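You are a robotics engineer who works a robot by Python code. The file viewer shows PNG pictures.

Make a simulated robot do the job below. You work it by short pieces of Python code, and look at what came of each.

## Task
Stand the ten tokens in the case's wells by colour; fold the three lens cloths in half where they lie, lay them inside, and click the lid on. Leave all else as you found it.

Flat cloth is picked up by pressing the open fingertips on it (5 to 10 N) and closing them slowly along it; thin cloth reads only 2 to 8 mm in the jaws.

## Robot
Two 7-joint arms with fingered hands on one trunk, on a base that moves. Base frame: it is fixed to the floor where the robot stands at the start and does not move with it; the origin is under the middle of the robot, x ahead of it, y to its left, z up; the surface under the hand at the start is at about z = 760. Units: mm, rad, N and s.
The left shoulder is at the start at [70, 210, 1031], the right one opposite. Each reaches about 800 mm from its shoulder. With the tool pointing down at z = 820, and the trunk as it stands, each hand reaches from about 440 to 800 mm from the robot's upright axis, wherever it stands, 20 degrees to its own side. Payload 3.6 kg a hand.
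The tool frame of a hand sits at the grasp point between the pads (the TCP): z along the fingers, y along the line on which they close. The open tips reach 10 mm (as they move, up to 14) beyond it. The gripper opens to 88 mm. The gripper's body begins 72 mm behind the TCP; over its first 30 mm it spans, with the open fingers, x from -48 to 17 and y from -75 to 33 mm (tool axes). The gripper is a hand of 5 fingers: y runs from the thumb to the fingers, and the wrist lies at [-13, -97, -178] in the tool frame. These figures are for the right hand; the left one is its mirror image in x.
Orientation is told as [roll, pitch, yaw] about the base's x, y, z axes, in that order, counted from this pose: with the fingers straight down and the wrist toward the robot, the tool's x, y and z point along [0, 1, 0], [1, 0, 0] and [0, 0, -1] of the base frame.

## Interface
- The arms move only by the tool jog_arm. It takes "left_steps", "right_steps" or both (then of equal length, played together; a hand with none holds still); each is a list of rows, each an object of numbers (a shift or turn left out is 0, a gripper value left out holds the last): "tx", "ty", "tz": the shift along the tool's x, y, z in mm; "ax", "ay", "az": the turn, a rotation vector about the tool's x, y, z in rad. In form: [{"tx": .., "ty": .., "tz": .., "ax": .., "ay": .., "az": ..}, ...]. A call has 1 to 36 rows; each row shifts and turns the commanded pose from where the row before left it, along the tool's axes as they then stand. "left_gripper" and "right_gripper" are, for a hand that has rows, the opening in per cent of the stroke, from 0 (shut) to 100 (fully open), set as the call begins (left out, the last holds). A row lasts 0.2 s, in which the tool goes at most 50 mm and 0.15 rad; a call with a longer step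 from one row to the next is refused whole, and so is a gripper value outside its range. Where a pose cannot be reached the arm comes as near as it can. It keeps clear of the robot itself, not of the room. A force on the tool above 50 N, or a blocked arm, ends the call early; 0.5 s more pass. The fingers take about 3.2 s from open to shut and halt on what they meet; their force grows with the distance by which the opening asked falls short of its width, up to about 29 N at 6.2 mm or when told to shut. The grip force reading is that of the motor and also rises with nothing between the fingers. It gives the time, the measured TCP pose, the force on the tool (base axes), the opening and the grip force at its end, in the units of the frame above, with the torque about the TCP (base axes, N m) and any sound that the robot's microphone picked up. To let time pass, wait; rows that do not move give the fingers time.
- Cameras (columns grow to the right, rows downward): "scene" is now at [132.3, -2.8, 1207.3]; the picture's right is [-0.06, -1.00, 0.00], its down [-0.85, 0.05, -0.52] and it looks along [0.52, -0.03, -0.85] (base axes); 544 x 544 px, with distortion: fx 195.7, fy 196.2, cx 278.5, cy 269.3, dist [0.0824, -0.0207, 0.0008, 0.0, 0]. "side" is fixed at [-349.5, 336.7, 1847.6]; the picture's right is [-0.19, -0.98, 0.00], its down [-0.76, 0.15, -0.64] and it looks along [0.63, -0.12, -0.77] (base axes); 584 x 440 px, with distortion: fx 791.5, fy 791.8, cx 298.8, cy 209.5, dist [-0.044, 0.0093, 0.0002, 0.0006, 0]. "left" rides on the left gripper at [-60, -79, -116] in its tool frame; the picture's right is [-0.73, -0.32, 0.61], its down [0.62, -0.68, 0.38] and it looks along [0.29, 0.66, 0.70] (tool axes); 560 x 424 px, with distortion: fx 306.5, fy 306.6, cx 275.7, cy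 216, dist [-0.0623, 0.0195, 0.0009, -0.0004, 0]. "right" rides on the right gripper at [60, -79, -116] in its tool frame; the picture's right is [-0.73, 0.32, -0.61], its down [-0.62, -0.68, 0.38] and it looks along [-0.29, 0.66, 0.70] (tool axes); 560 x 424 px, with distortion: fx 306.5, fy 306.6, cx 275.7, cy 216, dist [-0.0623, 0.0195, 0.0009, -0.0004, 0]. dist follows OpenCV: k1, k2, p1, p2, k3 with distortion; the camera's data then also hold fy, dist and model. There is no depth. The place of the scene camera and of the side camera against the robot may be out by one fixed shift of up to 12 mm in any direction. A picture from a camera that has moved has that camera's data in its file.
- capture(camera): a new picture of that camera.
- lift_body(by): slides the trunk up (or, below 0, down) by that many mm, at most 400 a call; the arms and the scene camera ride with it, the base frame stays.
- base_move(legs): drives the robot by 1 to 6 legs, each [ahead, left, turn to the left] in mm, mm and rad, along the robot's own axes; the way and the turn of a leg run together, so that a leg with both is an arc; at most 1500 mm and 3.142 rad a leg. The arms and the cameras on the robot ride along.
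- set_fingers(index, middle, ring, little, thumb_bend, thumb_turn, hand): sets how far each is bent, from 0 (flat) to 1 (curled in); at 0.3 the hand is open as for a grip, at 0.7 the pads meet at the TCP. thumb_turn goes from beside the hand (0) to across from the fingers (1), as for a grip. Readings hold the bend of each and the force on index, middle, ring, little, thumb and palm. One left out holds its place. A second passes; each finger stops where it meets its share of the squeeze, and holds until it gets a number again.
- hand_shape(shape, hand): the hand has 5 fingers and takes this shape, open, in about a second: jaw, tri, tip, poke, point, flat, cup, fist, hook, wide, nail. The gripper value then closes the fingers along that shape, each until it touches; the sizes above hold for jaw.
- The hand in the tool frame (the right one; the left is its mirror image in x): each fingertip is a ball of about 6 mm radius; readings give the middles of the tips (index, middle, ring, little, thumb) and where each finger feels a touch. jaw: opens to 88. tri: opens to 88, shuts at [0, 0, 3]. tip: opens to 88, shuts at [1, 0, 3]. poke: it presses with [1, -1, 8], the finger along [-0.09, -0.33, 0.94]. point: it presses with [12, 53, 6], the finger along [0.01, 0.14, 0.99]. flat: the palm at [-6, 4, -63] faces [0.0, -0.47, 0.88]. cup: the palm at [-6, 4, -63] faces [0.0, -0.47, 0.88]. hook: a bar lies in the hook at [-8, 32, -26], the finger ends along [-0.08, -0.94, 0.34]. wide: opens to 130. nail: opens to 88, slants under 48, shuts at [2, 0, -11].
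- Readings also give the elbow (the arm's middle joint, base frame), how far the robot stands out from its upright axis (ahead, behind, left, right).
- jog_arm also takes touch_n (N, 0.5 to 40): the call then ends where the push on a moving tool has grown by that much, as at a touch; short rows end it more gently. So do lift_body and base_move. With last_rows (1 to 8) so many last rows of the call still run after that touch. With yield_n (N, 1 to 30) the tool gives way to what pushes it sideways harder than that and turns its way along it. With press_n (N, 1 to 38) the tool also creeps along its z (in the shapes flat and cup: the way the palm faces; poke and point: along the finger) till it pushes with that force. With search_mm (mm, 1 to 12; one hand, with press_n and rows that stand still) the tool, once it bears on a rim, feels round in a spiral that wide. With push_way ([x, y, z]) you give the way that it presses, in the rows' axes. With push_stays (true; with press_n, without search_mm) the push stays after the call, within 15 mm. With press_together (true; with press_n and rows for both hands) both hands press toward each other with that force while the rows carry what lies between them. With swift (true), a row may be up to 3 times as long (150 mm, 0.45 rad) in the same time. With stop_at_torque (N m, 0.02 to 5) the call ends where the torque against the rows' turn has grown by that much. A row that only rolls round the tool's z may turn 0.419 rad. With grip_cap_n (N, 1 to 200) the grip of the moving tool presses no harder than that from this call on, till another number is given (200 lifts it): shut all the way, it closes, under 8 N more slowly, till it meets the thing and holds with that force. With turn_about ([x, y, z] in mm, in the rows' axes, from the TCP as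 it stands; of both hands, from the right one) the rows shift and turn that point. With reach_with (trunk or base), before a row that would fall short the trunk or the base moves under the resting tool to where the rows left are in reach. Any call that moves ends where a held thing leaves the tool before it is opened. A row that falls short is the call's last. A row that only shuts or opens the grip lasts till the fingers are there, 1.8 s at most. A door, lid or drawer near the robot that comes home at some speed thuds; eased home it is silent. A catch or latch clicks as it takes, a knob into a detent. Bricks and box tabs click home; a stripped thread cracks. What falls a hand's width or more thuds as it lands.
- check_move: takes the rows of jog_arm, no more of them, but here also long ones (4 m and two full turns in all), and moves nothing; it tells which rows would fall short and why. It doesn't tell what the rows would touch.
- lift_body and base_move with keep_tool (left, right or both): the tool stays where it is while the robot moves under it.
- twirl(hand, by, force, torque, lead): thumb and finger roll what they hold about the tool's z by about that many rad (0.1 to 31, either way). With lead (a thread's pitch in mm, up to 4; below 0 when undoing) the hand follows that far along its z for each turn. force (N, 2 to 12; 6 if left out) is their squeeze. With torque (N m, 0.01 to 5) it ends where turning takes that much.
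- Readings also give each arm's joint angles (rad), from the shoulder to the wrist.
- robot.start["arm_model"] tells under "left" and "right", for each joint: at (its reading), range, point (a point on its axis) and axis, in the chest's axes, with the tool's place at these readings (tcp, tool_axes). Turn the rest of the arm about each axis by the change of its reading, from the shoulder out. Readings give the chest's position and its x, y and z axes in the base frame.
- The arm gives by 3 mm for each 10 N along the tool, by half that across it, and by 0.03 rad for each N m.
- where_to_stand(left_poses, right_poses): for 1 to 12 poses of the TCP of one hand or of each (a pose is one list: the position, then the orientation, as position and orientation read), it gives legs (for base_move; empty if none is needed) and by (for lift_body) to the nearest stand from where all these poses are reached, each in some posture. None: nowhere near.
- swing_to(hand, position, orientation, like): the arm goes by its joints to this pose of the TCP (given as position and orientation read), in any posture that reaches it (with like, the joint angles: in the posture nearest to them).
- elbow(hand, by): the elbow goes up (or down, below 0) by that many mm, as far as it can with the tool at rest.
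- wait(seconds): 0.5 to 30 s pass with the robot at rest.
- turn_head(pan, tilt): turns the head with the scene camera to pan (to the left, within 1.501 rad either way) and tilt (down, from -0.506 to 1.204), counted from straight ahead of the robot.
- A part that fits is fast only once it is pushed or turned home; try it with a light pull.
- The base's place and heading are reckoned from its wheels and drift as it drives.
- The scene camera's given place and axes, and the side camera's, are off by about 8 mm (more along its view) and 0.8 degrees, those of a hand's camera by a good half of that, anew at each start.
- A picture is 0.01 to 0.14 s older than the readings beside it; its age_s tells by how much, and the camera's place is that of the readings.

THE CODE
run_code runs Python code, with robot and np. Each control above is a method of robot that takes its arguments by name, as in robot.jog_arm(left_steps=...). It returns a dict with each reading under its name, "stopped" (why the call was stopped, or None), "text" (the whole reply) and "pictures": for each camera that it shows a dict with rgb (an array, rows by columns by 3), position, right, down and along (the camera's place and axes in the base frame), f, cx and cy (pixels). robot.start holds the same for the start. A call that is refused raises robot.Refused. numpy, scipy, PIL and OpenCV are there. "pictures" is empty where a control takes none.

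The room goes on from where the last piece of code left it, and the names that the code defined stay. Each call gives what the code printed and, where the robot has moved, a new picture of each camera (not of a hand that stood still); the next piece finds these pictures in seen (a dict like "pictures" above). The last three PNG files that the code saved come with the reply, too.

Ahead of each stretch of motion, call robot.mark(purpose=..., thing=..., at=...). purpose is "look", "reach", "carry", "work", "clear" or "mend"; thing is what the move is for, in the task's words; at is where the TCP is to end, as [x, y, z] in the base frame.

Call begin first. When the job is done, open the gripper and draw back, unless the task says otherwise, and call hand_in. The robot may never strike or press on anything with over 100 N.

Request:
begin()

```text
The code runs in /workdir/runs/start0.
time_s: 0.0
left_position: [413.2, 411.6, 918.2]
left_orientation: [-0.002, 0.002, -0.002]
left_contact_force: [0.0, 0.0, 0.0]
left_wrist_torque: [0.0, 0.0, 0.0]
left_gripper_width: 87.8
left_finger_force: 0.0
left_shape: jaw
left_bend: [0.3, 0.3, 0.3, 0.3, 0.3, 0.97]
left_finger forces: [0.0, 0.0, 0.0, 0.0, 0.0, 0.0]
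left_fingertips: [[-5.4, 49.1, 2.2], [8.6, 49.7, 2.8], [23.1, 49.8, -0.1], [36.0, 47.9, -15.9], [0.2, -50.4, 0.9]]
left_joint angles: [-0.923, 1.389, 1.234, 2.171, 1.377, -1.297, 0.443]
left_elbow: [53.0, 517.0, 1006.0]
right_position: [441.8, 26.4, 949.7]
right_orientation: [0.0, 0.002, -0.002]
right_contact_force: [0.0, 0.0, 0.0]
right_wrist_torque: [0.0, 0.0, 0.0]
right_gripper_width: 87.8
right_finger_force: 0.0
right_shape: jaw
right_bend: [0.3, 0.3, 0.3, 0.3, 0.3, 0.97]
right_finger forces: [0.1, 0.0, 0.1, 0.0, 0.0, 0.0]
right_fingertips: [[4.8, 49.0, 2.2], [-8.7, 50.2, 3.2], [-23.4, 50.2, 0.2], [-35.9, 48.4, -16.2], [-0.9, -50.7, 1.4]]
right_joint angles: [2.363, 0.229, -1.998, 2.028, 1.525, -1.155, 1.782]
right_elbow: [293.0, -254.0, 1239.0]
trunk travel left (down, up): [-567.0, 373.0]
robot x, y, heading: [-3.2, 2.0, 0.001]
stands out: [510.0, 270.0, 580.0, 320.0]
chest position: [2.0, 1.6, 1030.6]
chest axes: [[1.0, 0.0, -0.0019], [0.0, 1.0, -0.0016], [0.0019, 0.0016, 1.0]]
head pan, tilt: [-0.059, 1.021]
at 0 s; pictures: scene, right, left, side
```

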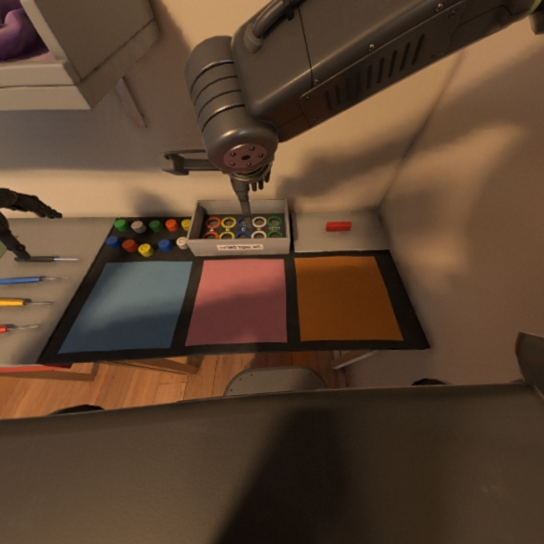

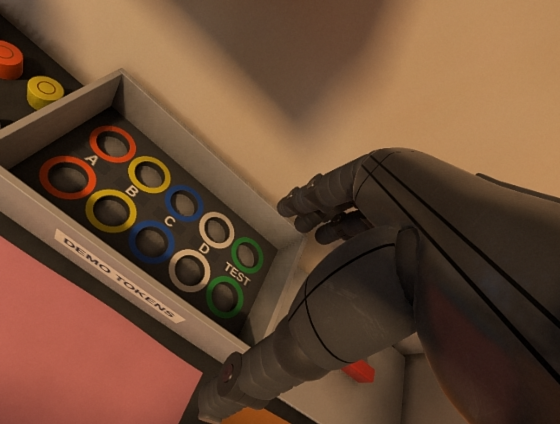

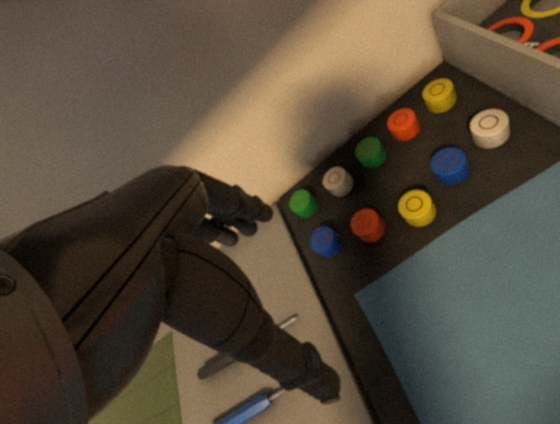

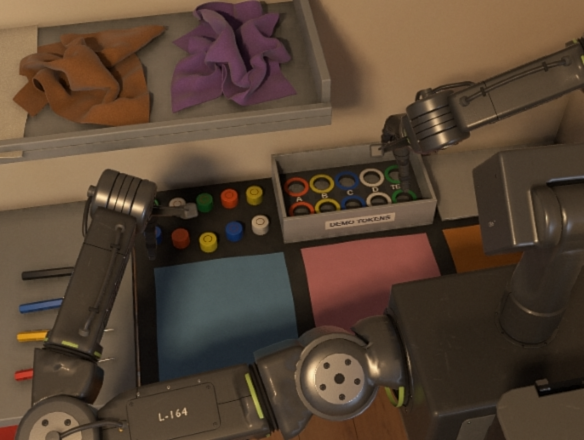

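```python
import os, json
from PIL import Image
import cv2
print(os.getcwd(), os.listdir('.'))
print(robot.start.keys())
for k,v in robot.start['pictures'].items():
    print(k, {a:(b if a!='rgb' else b.shape) for a,b in v.items()})
print(robot.start['arm_model'])
print([m for m in dir(robot) if not m.startswith('_')])
P0 = robot.start['pictures']
def crop(pic, box, s, name):
    im = Image.fromarray(pic['rgb'] if isinstance(pic,dict) else pic).crop(box)
    im = im.resize((int(im.width*s), int(im.height*s)), Image.BICUBIC)
    im.save(name)
crop(P0['scene'], (0,140,460,400), 3, 'a.png')
crop(P0['side'], (0,100,584,440), 2.5, 'b.png')
crop(P0['right'], (0,0,560,424), 2.4, 'c.png')
```

```text
/workdir/runs/start0 ['now.json', '.link', '.new', '.mark', '.shown', 'printed.txt', 'pics']
dict_keys(['stopped', 'text', 'time_s', 'left_position', 'left_orientation', 'left_contact_force', 'left_wrist_torque', 'left_gripper_width', 'left_finger_force', 'left_shape', 'left_bend', 'left_finger forces', 'left_fingertips', 'left_joint angles', 'left_elbow', 'right_position', 'right_orientation', 'right_contact_force', 'right_wrist_torque', 'right_gripper_width', 'right_finger_force', 'right_shape', 'right_bend', 'right_finger forces', 'right_fingertips', 'right_joint angles', 'right_elbow', 'trunk travel left (down, up)', 'robot x, y, heading', 'stands out', 'chest position', 'chest axes', 'head pan, tilt', 'pictures', 'arm_model'])
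scene {'position': array([ 132.3,   -2.8, 1207.3]), 'right': array([-0.0594, -0.9982,  0.0017]), 'down': array([-0.8522,  0.0498, -0.5209]), 'along': array([ 0.5199, -0.0324, -0.8536]), 'f': 195.7, 'cx': 278.5, 'cy': 269.3, 'fy': 196.2, 'dist': array([ 0.0824, -0.0207,  0.0008,  0.    ,  0.    ]), 'model': 'radial', 'age_s': 0.115, 'rgb': (544, 544, 3)}
right {'position': array([ 363.5,   86.4, 1066.2]), 'right': array([ 0.322 , -0.7275,  0.606 ]), 'down': array([-0.6833, -0.6215, -0.3832]), 'along': array([ 0.6553, -0.2907, -0.6972]), 'f': 306.5, 'cx': 275.7, 'cy': 216.0, 'fy': 306.6, 'dist': array([-0.0623,  0.0195,  0.0009, -0.0004,  0.    ]), 'model': 'radial', 'age_s': 0.128, 'rgb': (424, 560, 3)}
left {'position': array([ 335.6,  351.6, 1034.9]), 'right': array([-0.3254, -0.7254, -0.6066]), 'down': array([-0.6806,  0.625 , -0.3822]), 'along': array([ 0.6563,  0.2885, -0.6972]), 'f': 306.5, 'cx': 275.7, 'cy': 216.0, 'fy': 306.6, 'dist': array([-0.0623,  0.0195,  0.0009, -0.0004,  0.    ]), 'model': 'radial', 'age_s': 0.11, 'rgb': (424, 560, 3)}
side {'position': array([-349.5,  336.7, 1847.6]), 'right': array([-0.1948, -0.9808,  0.    ]), 'down': array([-0.7551,  0.15  , -0.6383]), 'along': array([ 0.626 , -0.1243, -0.7698]), 'f': 791.5, 'cx': 298.8, 'cy': 209.5, 'fy': 791.8, 'dist': array([-0.044 ,  0.0093,  0.0002,  0.0006,  0.    ]), 'model': 'radial', 'age_s': 0.13, 'rgb': (440, 584, 3)}
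{'left': {'at': [-0.92241, 1.38876, 1.2343, 2.17049, 1.37759, -1.29678, 0.44244], 'range': [[-1.15192, 2.96706], [-0.40143, 2.56563], [-2.56563, 2.56563], [0.03491, 2.51327], [-2.86234, 2.86234], [-1.41372, 1.41372], [-3.00197, 3.00197]], 'point': [[68.0, 140.7, 0.5], [68.0, 208.7, 0.6], [54.8, 299.2, -9.3], [51.1, 515.4, -23.8], [142.9, 503.2, 7.2], [312.5, 421.1, 68.3], [345.7, 421.2, 24.4]], 'axis': [[0.0, -1.0, -0.0016], [0.6054, 0.0012, -0.7959], [0.1441, -0.9836, 0.1081], [0.313, -0.0583, -0.948], [-0.8563, 0.4144, -0.3082], [-0.3431, -0.9025, -0.2603], [-0.6034, -0.0006, 0.7975]], 'slides': [False, False, False, False, False, False, False], 'tcp': [409.7, 408.7, -109.4], 'tool_axes': [[0.0018, 1.0, 0.0021], [1.0, -0.0018, 0.0019], [0.002, 0.0021, -1.0]]}, 'right': {'at': [2.36318, 0.22846, -1.9984, 2.02877, 1.52629, -1.15488, 1.78163], 'range': [[-1.15192, 2.96706], [-0.40143, 2.56563], [-2.56563, 2.56563], [0.03491, 2.51327], [-2.86234, 2.86234], [-1.41372, 1.41372], [-3.00197, 3.00197]], 'point': [[68.0, -144.0, 0.1], [68.0, -211.9, -0.1], [130.8, -232.8, 63.9], [290.2, -255.9, 208.9], [322.4, -167.0, 184.7], [340.8, 10.4, 98.6], [374.0, 10.5, 54.7]], 'axis': [[0.0, -1.0, -0.0016], [0.7134, 0.0011, -0.7007], [0.6825, -0.2275, 0.6945], [-0.5833, 0.4029, 0.7053], [0.0931, 0.8958, -0.4347], [0.7801, 0.2056, 0.5909], [0.6036, 0.0015, -0.7973]], 'slides': [False, False, False, False, False, False, False], 'tcp': [438.1, 23.4, -79.0], 'tool_axes': [[0.0021, 1.0, 0.0034], [1.0, -0.0021, 0.0022], [0.0022, 0.0034, -1.0]]}}
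['Refused', 'start']
at 0 s; pictures: a.png, b.png, c.png
```

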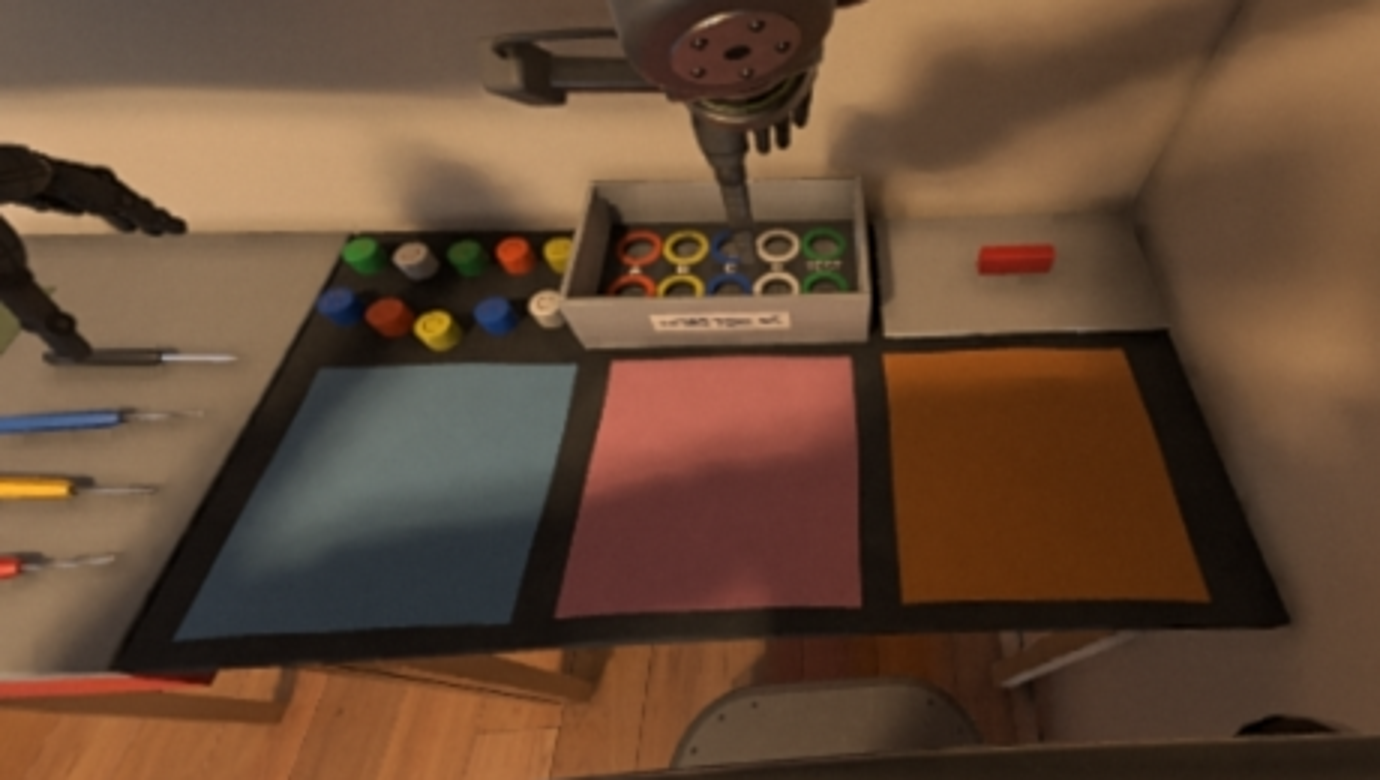

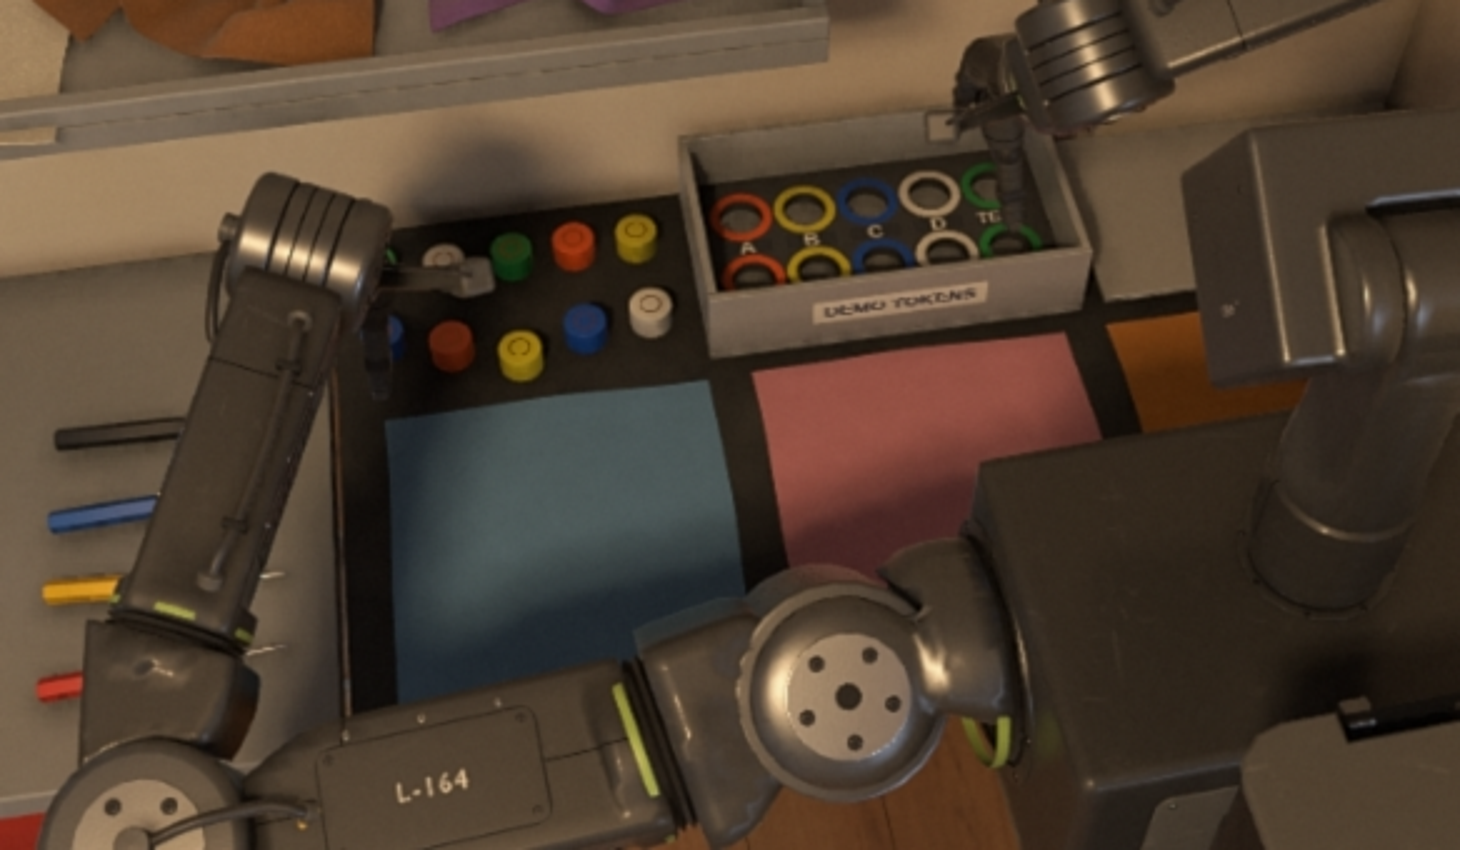

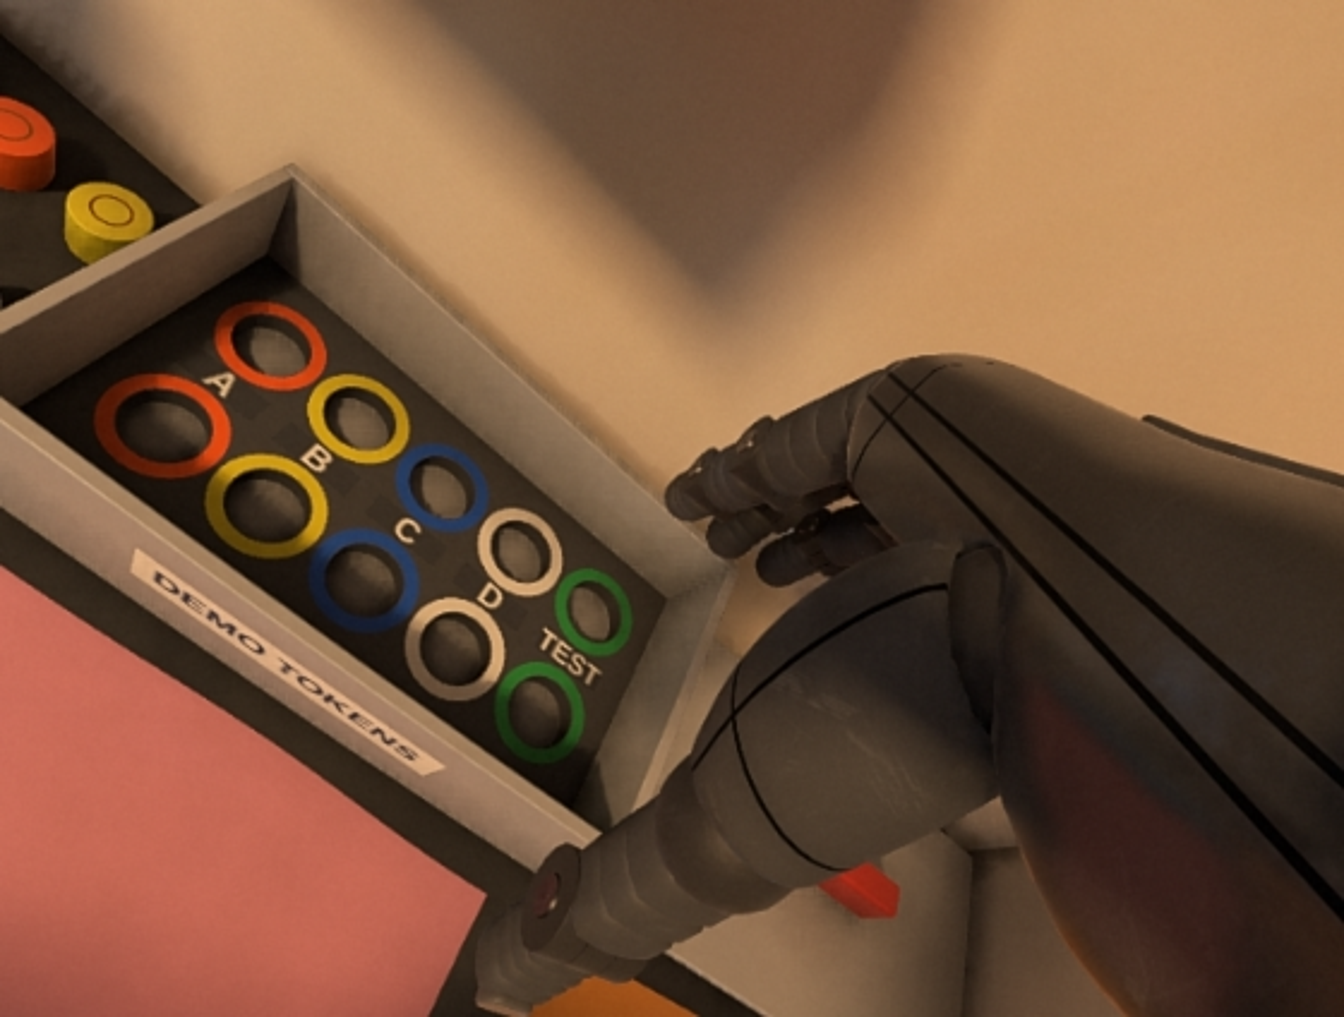

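```python
from scipy.spatial.transform import Rotation as Rot
from scipy.optimize import least_squares
from PIL import ImageDraw
np.set_printoptions(precision=1, suppress=True, linewidth=160)
def Kof(p): return np.array([[p['f'],0,p['cx']],[0,p['fy'],p['cy']],[0,0,1.]])
def Rof(p):
    M = np.array([p['right'],p['down'],p['along']],float).T
    u,s,vt = np.linalg.svd(M); return u@vt
def ray(p, uv):
    n = cv2.undistortPointsIter(np.array([[uv]],float), Kof(p), np.array(p['dist'],float), None, None, (3,50,1e-9))[0,0]
    d = Rof(p)@np.array([n[0],n[1],1.]); return np.array(p['position'],float), d/np.linalg.norm(d)
def bp(p, uv, z):
    o,d = ray(p,uv); return o + d*(z-o[2])/d[2]
def proj(p, X):
    X = np.atleast_2d(np.array(X,float))
    c = (X-np.array(p['position']))@Rof(p)
    x = c[:,0]/c[:,2]; y=c[:,1]/c[:,2]; r2=x*x+y*y
    k1,k2,p1,p2,k3 = p['dist']
    f = 1+k1*r2+k2*r2**2+k3*r2**3
    xd = x*f+2*p1*x*y+p2*(r2+2*x*x); yd = y*f+p1*(r2+2*y*y)+2*p2*x*y
    o = np.stack([p['f']*xd+p['cx'], p['fy']*yd+p['cy']],1)
    return o[0] if len(o)==1 else o
def tri(obs):
    A=np.zeros((3,3)); b=np.zeros(3); rs=[]
    for p,uv in obs:
        o,d = ray(p,uv); M=np.eye(3)-np.outer(d,d); A+=M; b+=M@o; rs.append((o,M))
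    X=np.linalg.solve(A,b); return X, [round(float(np.linalg.norm(M@(X-o))),1) for o,M in rs]
def gcrop(pic, box, s, name, step=20, pts=None, gain=1.0):
    a = pic['rgb'] if isinstance(pic,dict) else pic
    a = np.clip(255*(a/255.)**(1/gain),0,255).astype(np.uint8)
    im = Image.fromarray(a).crop(box)
    im = im.resize((int(im.width*s), int(im.height*s)), Image.BICUBIC)
    d = ImageDraw.Draw(im)
    if step:
        for x in range(-(-box[0]//step)*step, box[2], step):
            X=(x+.5-box[0])*s; d.line([(X,0),(X,8)],fill=(0,255,255)); d.text((X+2,8),str(x),fill=(0,255,255))
        for y in range(-(-box[1]//step)*step, box[3], step):
            Y=(y+.5-box[1])*s; d.line([(0,Y),(8,Y)],fill=(0,255,255)); d.text((10,Y-4),str(y),fill=(0,255,255))
    if pts is not None:
        for q in np.atleast_2d(pts):
            X=(q[0]+.5-box[0])*s; Y=(q[1]+.5-box[1])*s
            d.ellipse([X-1.5,Y-1.5,X+1.5,Y+1.5],fill=(0,255,255))
    if name: im.save(name)
    return im
def topview(p, z, xr, yr, s, name=None, step=20, gain=1.0):
    # picture: up = +x, left = +y
    xs = xr[1]-(np.arange(int((xr[1]-xr[0])*s))+.5)/s
    ys = yr[1]-(np.arange(int((yr[1]-yr[0])*s))+.5)/s
    YY,XX = np.meshgrid(ys,xs)
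    P3=np.stack([XX.ravel(),YY.ravel(),np.full(XX.size,z)],1)
    uv = proj(p,P3)
    c = (P3-np.array(p['position']))@Rof(p)
    bad=(c[:,2]<1)|(np.hypot(c[:,0],c[:,1])>1.9*c[:,2])
    uv[bad]=-10
    uv=uv.reshape(XX.shape+(2,)).astype(np.float32)
    a = cv2.remap(p['rgb'], uv[...,0], uv[...,1], cv2.INTER_CUBIC)
    a = np.clip(255*(a/255.)**(1/gain),0,255).astype(np.uint8)
    im=Image.fromarray(a); d=ImageDraw.Draw(im)
    if step:
        for x in range(-(-int(xr[0])//step)*step, int(xr[1]), step):
            Y=(xr[1]-x)*s; d.text((2,Y-5),str(x),fill=(0,255,255))
            for y in range(-(-int(yr[0])//step)*step, int(yr[1]), step):
                X=(yr[1]-y)*s; d.point([(X,Y),(X+1,Y),(X-1,Y),(X,Y+1),(X,Y-1)],fill=(0,255,255))
        for y in range(-(-int(yr[0])//step)*step, int(yr[1]), step):
            X=(yr[1]-y)*s; d.text((X-8,2),str(y),fill=(0,255,255))
    if name: im.save(name)
    return im
topview(P0['scene'],762,(160,640),(-320,520),1.8,'a.png',40,1.3)
topview(P0['side'],762,(160,640),(-320,520),1.8,'b.png',40,1.3)
gcrop(P0['left'],(260,0,560,320),4,'c.png',gain=1.3)
```

```text
at 0 s; pictures: a.png, b.png, c.png
```

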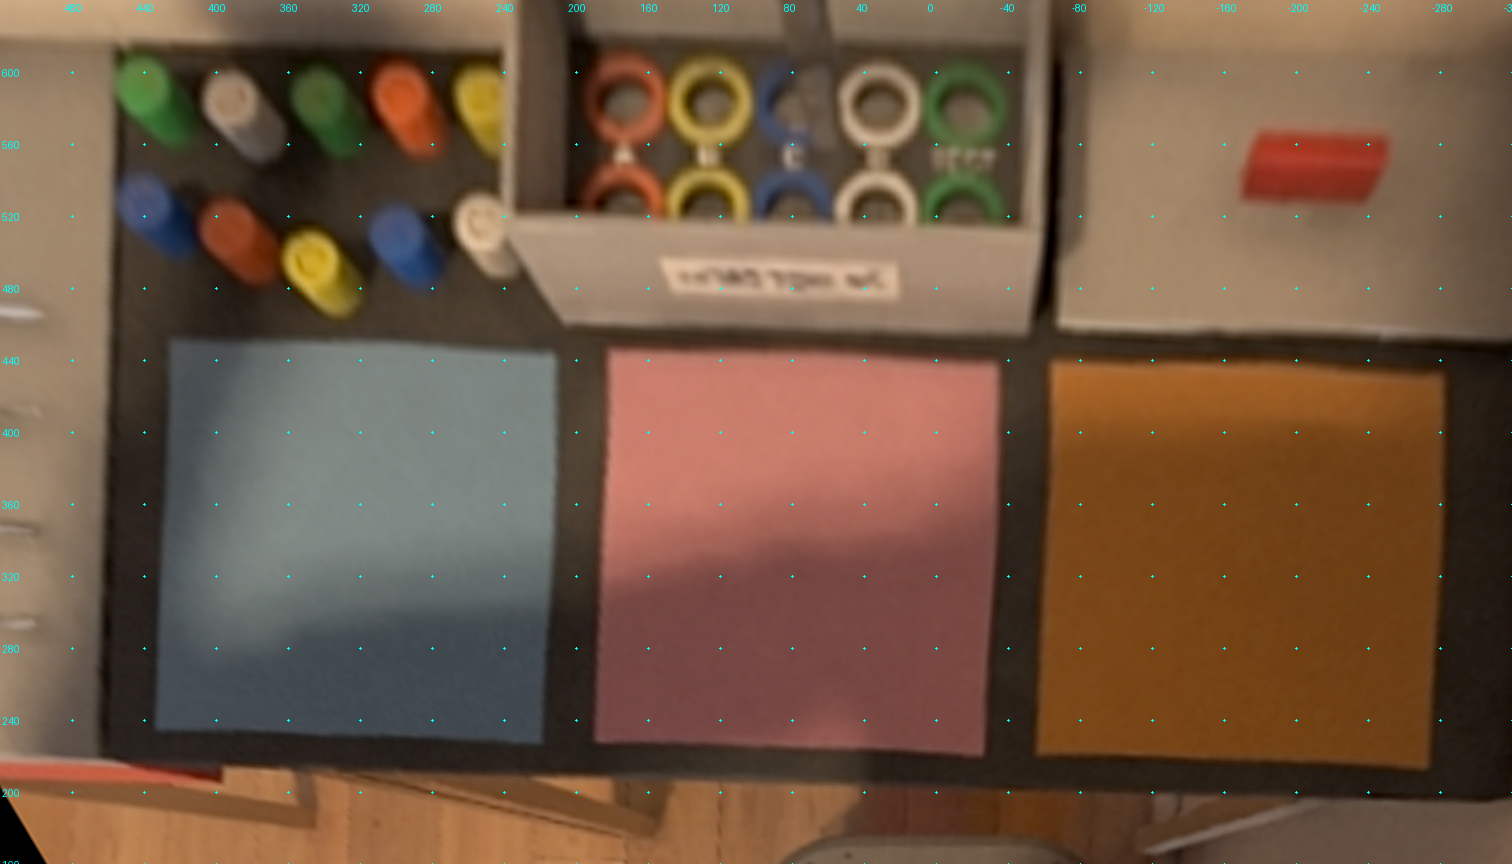

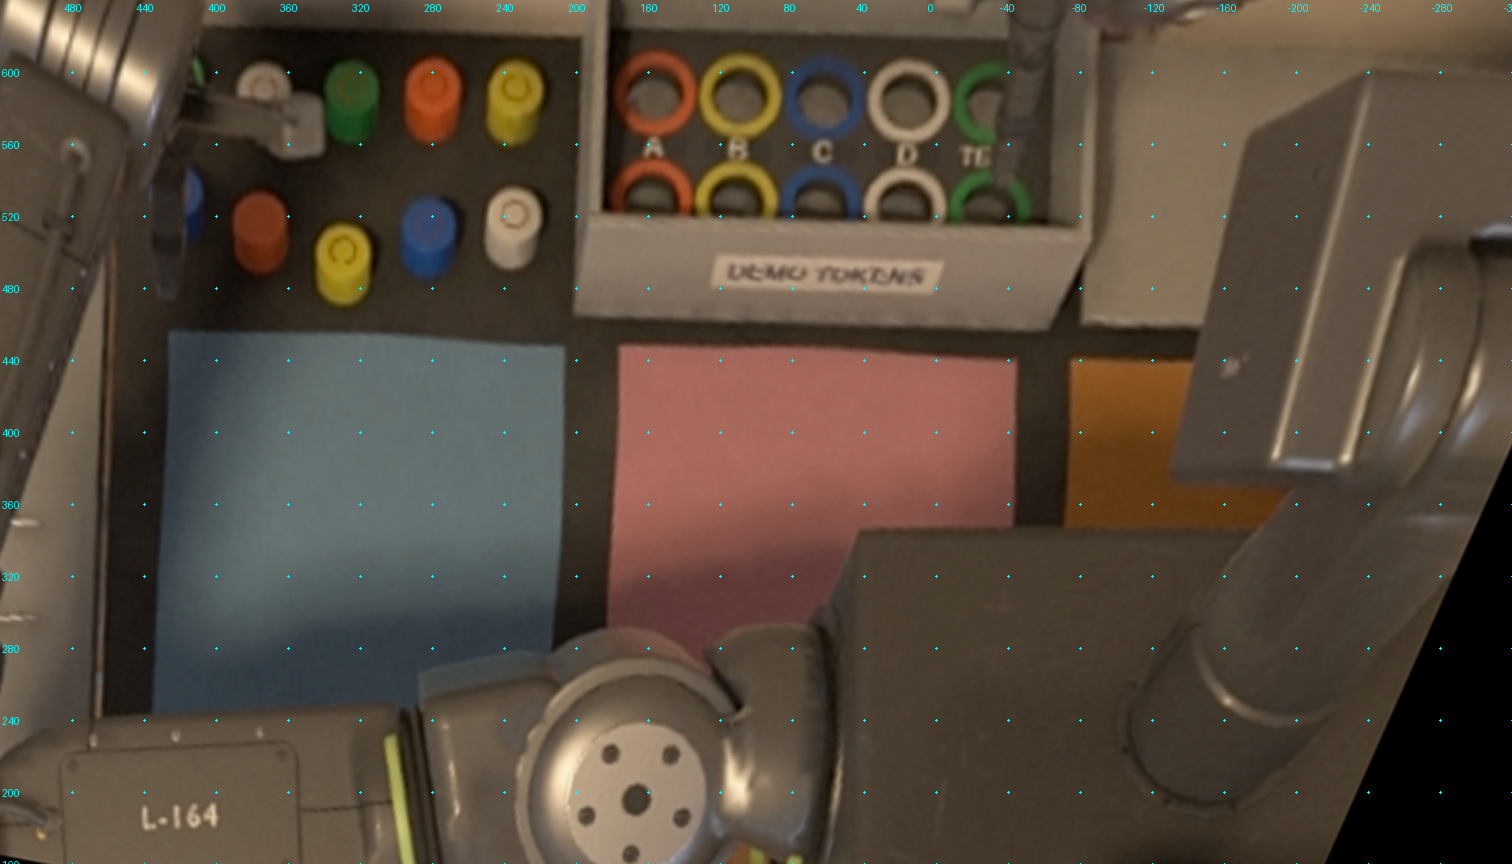

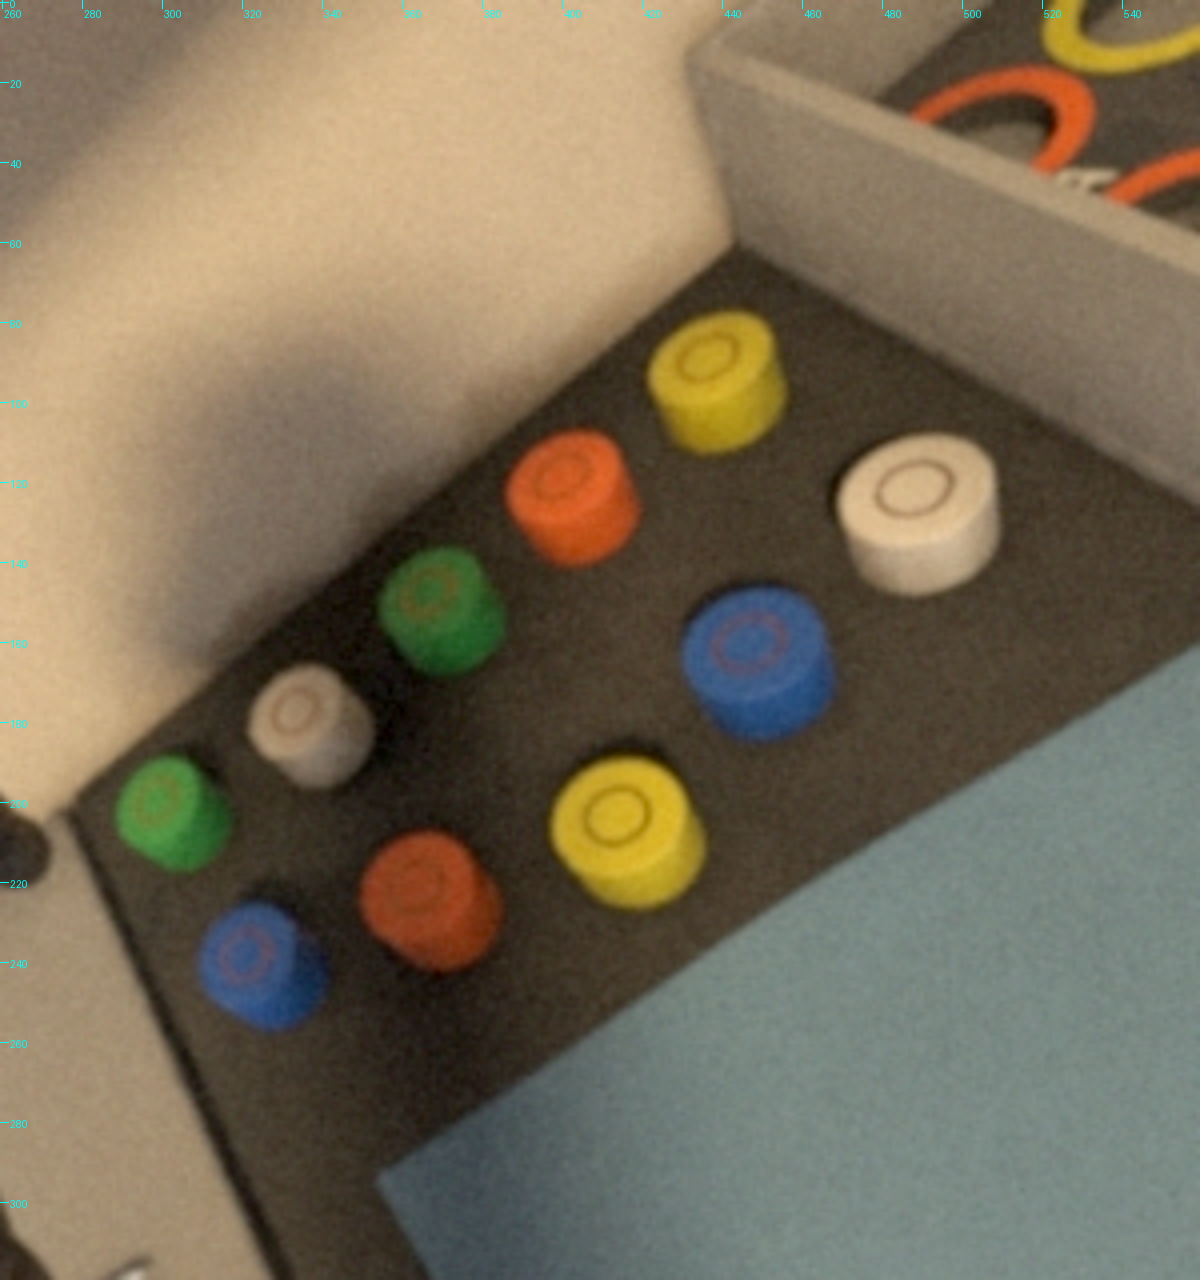

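```python
gcrop(P0['scene'],(90,185,310,275),7,'a.png',10,gain=1.2)
gcrop(P0['side'],(130,130,470,280),4.5,'b.png',10,gain=1.2)
gcrop(P0['scene'],(270,170,470,380),6,'c.png',10,gain=1.4)
```

```text
at 0 s; pictures: a.png, b.png, c.png
```

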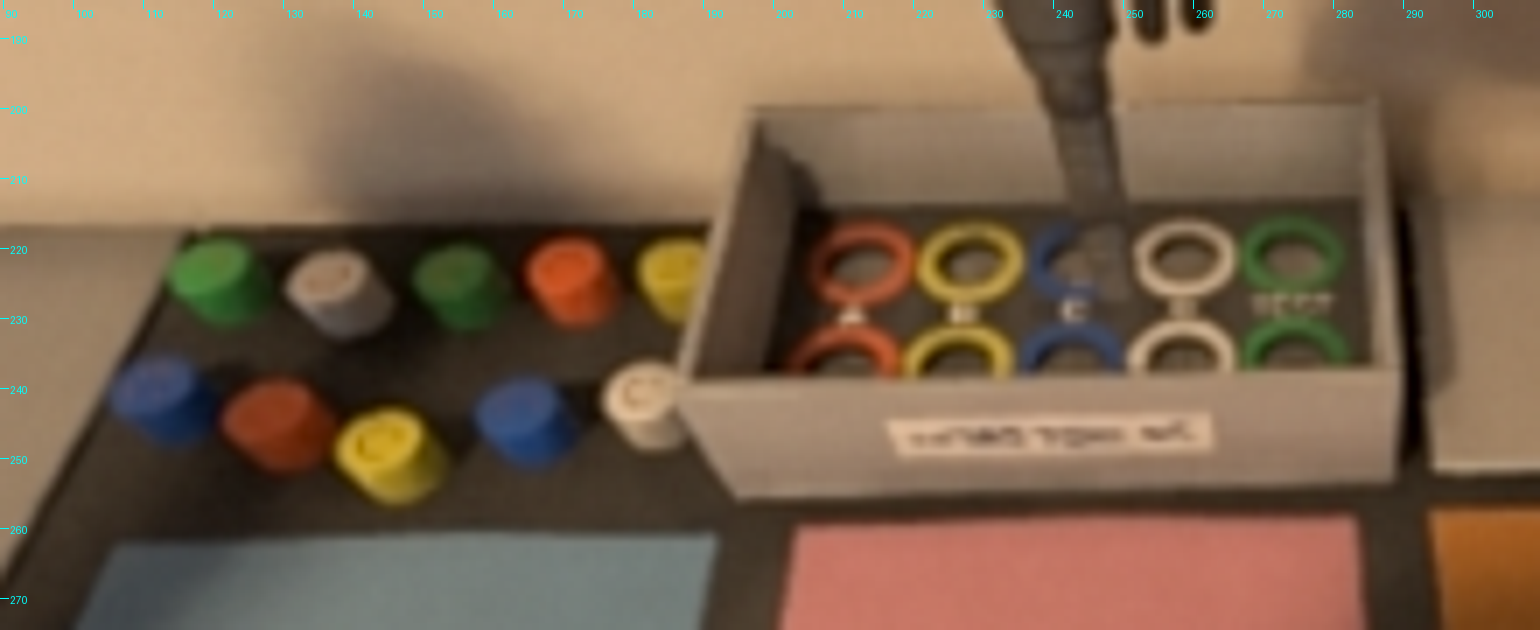

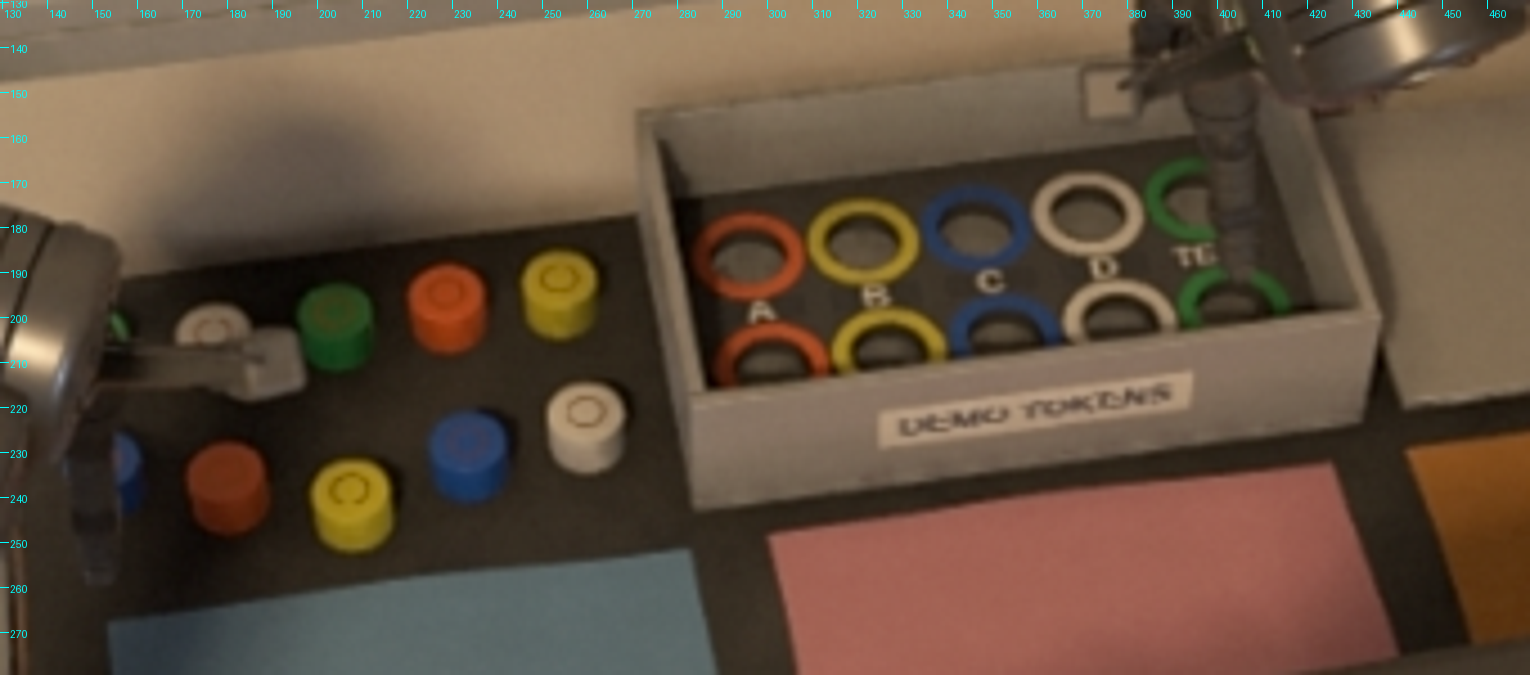

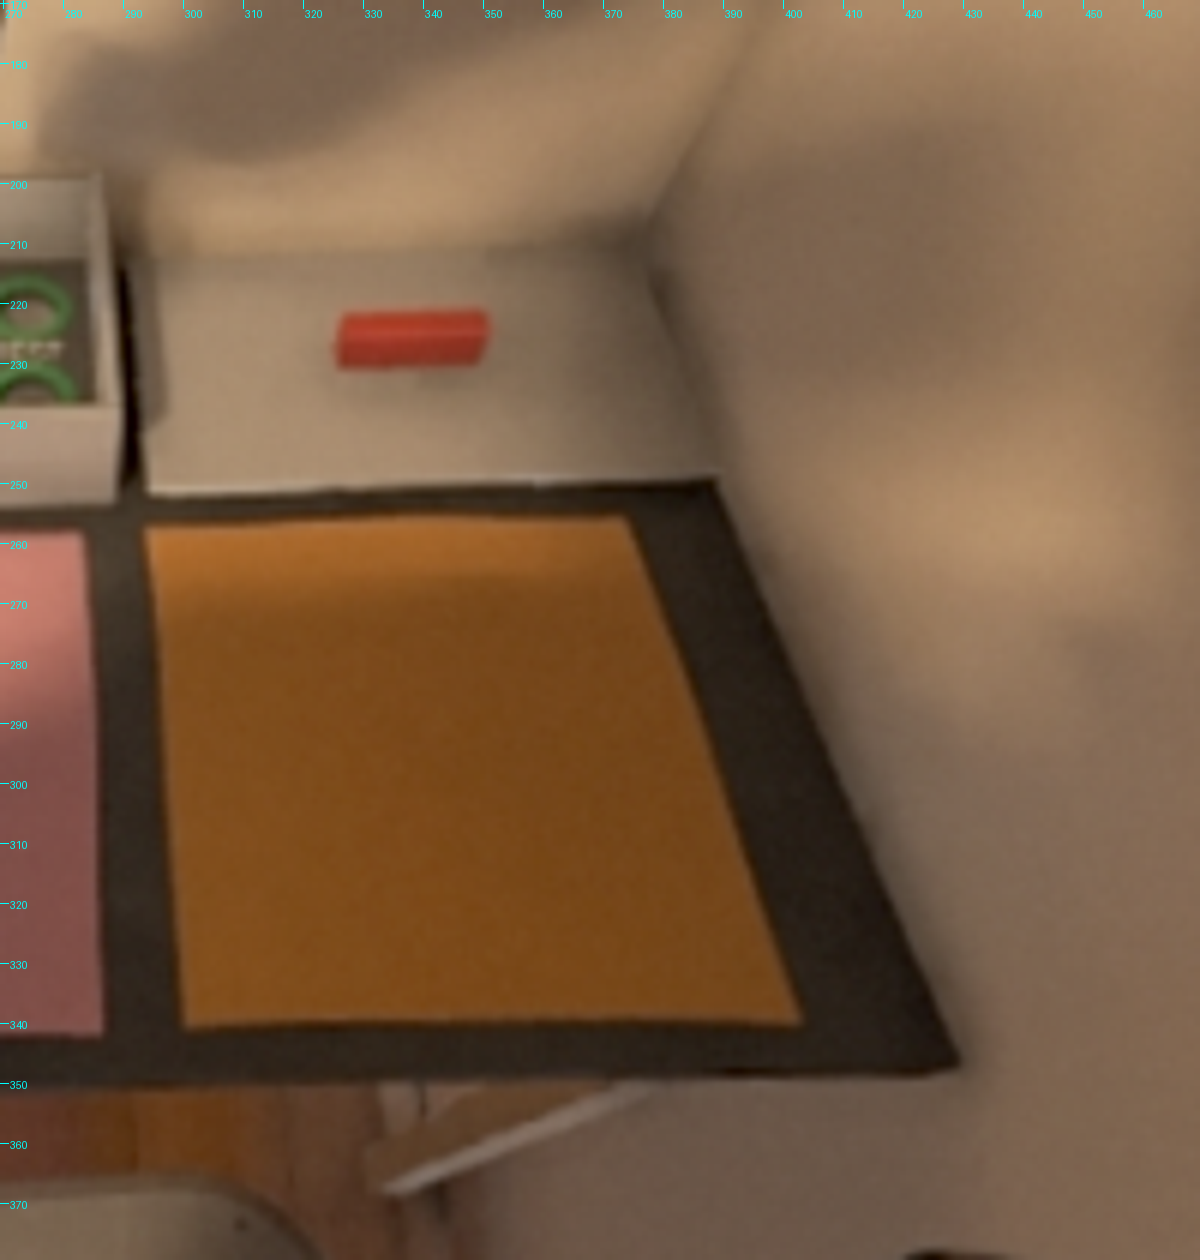

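```python
def cv(d, o, s): return {k:(o[0]+v[0]/s-.5, o[1]+v[1]/s-.5) for k,v in d.items()}
O={}
O['left']=cv(dict(g1=(157,800),w1=(296,711),g2=(430,592),r1=(560,476),y1=(707,357),b1=(245,953),r2=(415,883),y2=(617,816),b2=(750,642),w2=(914,489),bFL=(375,1180),cTBL=(687,55)),(260,0),4)
O['scene']=cv(dict(g1=(208,268),w1=(326,278),g2=(452,272),r1=(566,264),y1=(677,265),b1=(152,386),r2=(268,410),y2=(380,441),b2=(518,407),w2=(646,391),
  Wr1=(864,263),Wy1=(971,262),Ww1=(1185,259),Wg1=(1291,256),cTBL=(750,107),cTBR=(1378,98),cTFL=(673,381),cTFR=(1404,369),cBFL=(737,498),cBFR=(1396,480),
  bFL=(112,545),bFR=(719,536),pFL=(795,526),pFR=(1358,515),oFL=(1429,511)),(90,185),7)
O['side']=cv(dict(w1=(213,332),g2=(335,311),r1=(447,292),y1=(560,277),r2=(225,472),y2=(350,489),b2=(468,441),w2=(586,410),Wr1=(750,256),Wy1=(863,241),Wb1=(976,227),Ww1=(1088,213),
  cTBL=(637,111),cTFL=(690,396),cTFR=(1381,313),cBFL=(695,511),cBFR=(1362,422),bFL=(108,622),bFR=(691,548),pFL=(768,535),pFR=(1333,462),oFL=(1407,451)),(130,130),4.5)
O['right']=cv(dict(r1=(12,123),y1=(111,209),Wr1=(271,346),Wy1=(358,419),Wb1=(442,488),Ww1=(520,553),Wg1=(594,613),Wr2=(162,426),Wy2=(266,505),Wb2=(364,580),Ww2=(455,648),Wg2=(540,712),cTBL=(293,164),pFR=(487,894)),(0,0),2.4)
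def adj(p, d):
    q=dict(p); R=Rot.from_rotvec(d[3:]).as_matrix()@Rof(p)
    q['position']=np.array(p['position'])+d[:3]; q['right'],q['down'],q['along']=R.T; return q
names=sorted({k for c in O for k in O[c]})
grp=lambda n: 0 if len(n)==2 else 1 if n[0]=='W' else 2 if n[:2]=='cT' else 3
zg=[785,778,820,762]
X0=[]
for n in names:
    X0.append(np.mean([bp(P0[c],O[c][n],zg[grp(n)])[:2] for c in O if n in O[c]],0))
cams=list(O)
sig={'left':[3]*3+[.005]*3,'right':[3]*3+[.005]*3,'scene':[9]*3+[.01]*3,'side':[9]*3+[.01]*3}
def res(v):
    r=[]; z=v[24:28]; XY=v[28:].reshape(-1,2)
    for i,c in enumerate(cams):
        d=v[6*i:6*i+6]; q=adj(P0[c],d); r+=list(d/np.array(sig[c]))
        for n,uv in O[c].items():
            j=names.index(n); r+=list((proj(q,[*XY[j],z[grp(n)]])-uv)/(0.35 if grp(n)<2 else .7))
    return np.array(r)
s=least_squares(res,np.r_[np.zeros(24),zg,np.ravel(X0)],x_scale='jac',loss='soft_l1')
print(s.cost, len(s.fun))
v=s.x
D0={c:v[6*i:6*i+6] for i,c in enumerate(cams)}
for c in cams: print(c, D0[c][:3], np.degrees(D0[c][3:]).round(2))
print('z',v[24:28])
PT={n:np.r_[v[28+2*j:30+2*j],v[24+grp(n)]] for j,n in enumerate(names)}
for n in names: print(n,PT[n])
Q0={c:adj(P0[c],D0[c]) for c in cams}
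```

```text
13.112827952350898 170
left [-3.5  0.6  5.9] [-0.2 -0.   0. ]
scene [-9.7 -2.9  2.6] [ 0.2 -0.1 -0.5]
side [ 3.2 -0.1 -2.2] [ 0.2  0.3 -0. ]
right [ 5.8 -0.2 -6.3] [-0.1 -0.   0. ]
z [779.1 777.  822.8 759.8]
Wb1 [562.1  71.2 777. ]
Wb2 [504.6  73.  777. ]
Wg1 [559.4 -20.7 777. ]
Wg2 [502.2 -18.9 777. ]
Wr1 [564.9 162.6 777. ]
Wr2 [506.8 164.7 777. ]
Ww1 [560.5  25.4 777. ]
Ww2 [503.6  27.3 777. ]
Wy1 [563.4 117.2 777. ]
Wy2 [505.9 119.1 777. ]
b1 [512.3 424.1 779.1]
b2 [493.3 286.2 779.1]
bFL [449.9 429.5 759.8]
bFR [440.7 210.1 759.8]
cBFL [457.8 205.5 759.8]
cBFR [449.  -56.5 759.8]
cTBL [608.9 199.6 822.8]
cTBR [600.1 -60.4 822.8]
cTFL [463.6 205.4 822.8]
cTFR [452.  -56.6 822.8]
g1 [574.4 424.  779.1]
g2 [567.4 328.2 779.1]
oFL [432.1 -69.  759.8]
pFL [441.5 180.6 759.8]
pFR [433.6 -39.8 759.8]
r1 [569.4 283.8 779.1]
r2 [497.3 378.1 779.1]
w1 [565.9 376.2 779.1]
w2 [498.6 239.9 779.1]
y1 [567.1 239.4 779.1]
y2 [478.9 332.8 779.1]
at 0 s; pictures: none, as the robot has not moved
```

```python
gcrop(P0['scene'],(0,0,220,220),6,'a.png',10,gain=1.3)
gcrop(P0['side'],(0,0,380,200),4,'b.png',10,gain=1.3)
gcrop(P0['scene'],(0,0,544,544),2.4,'c.png',20,gain=1.8)
```

```text
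at 0 s; pictures: a.png, b.png, c.png
```

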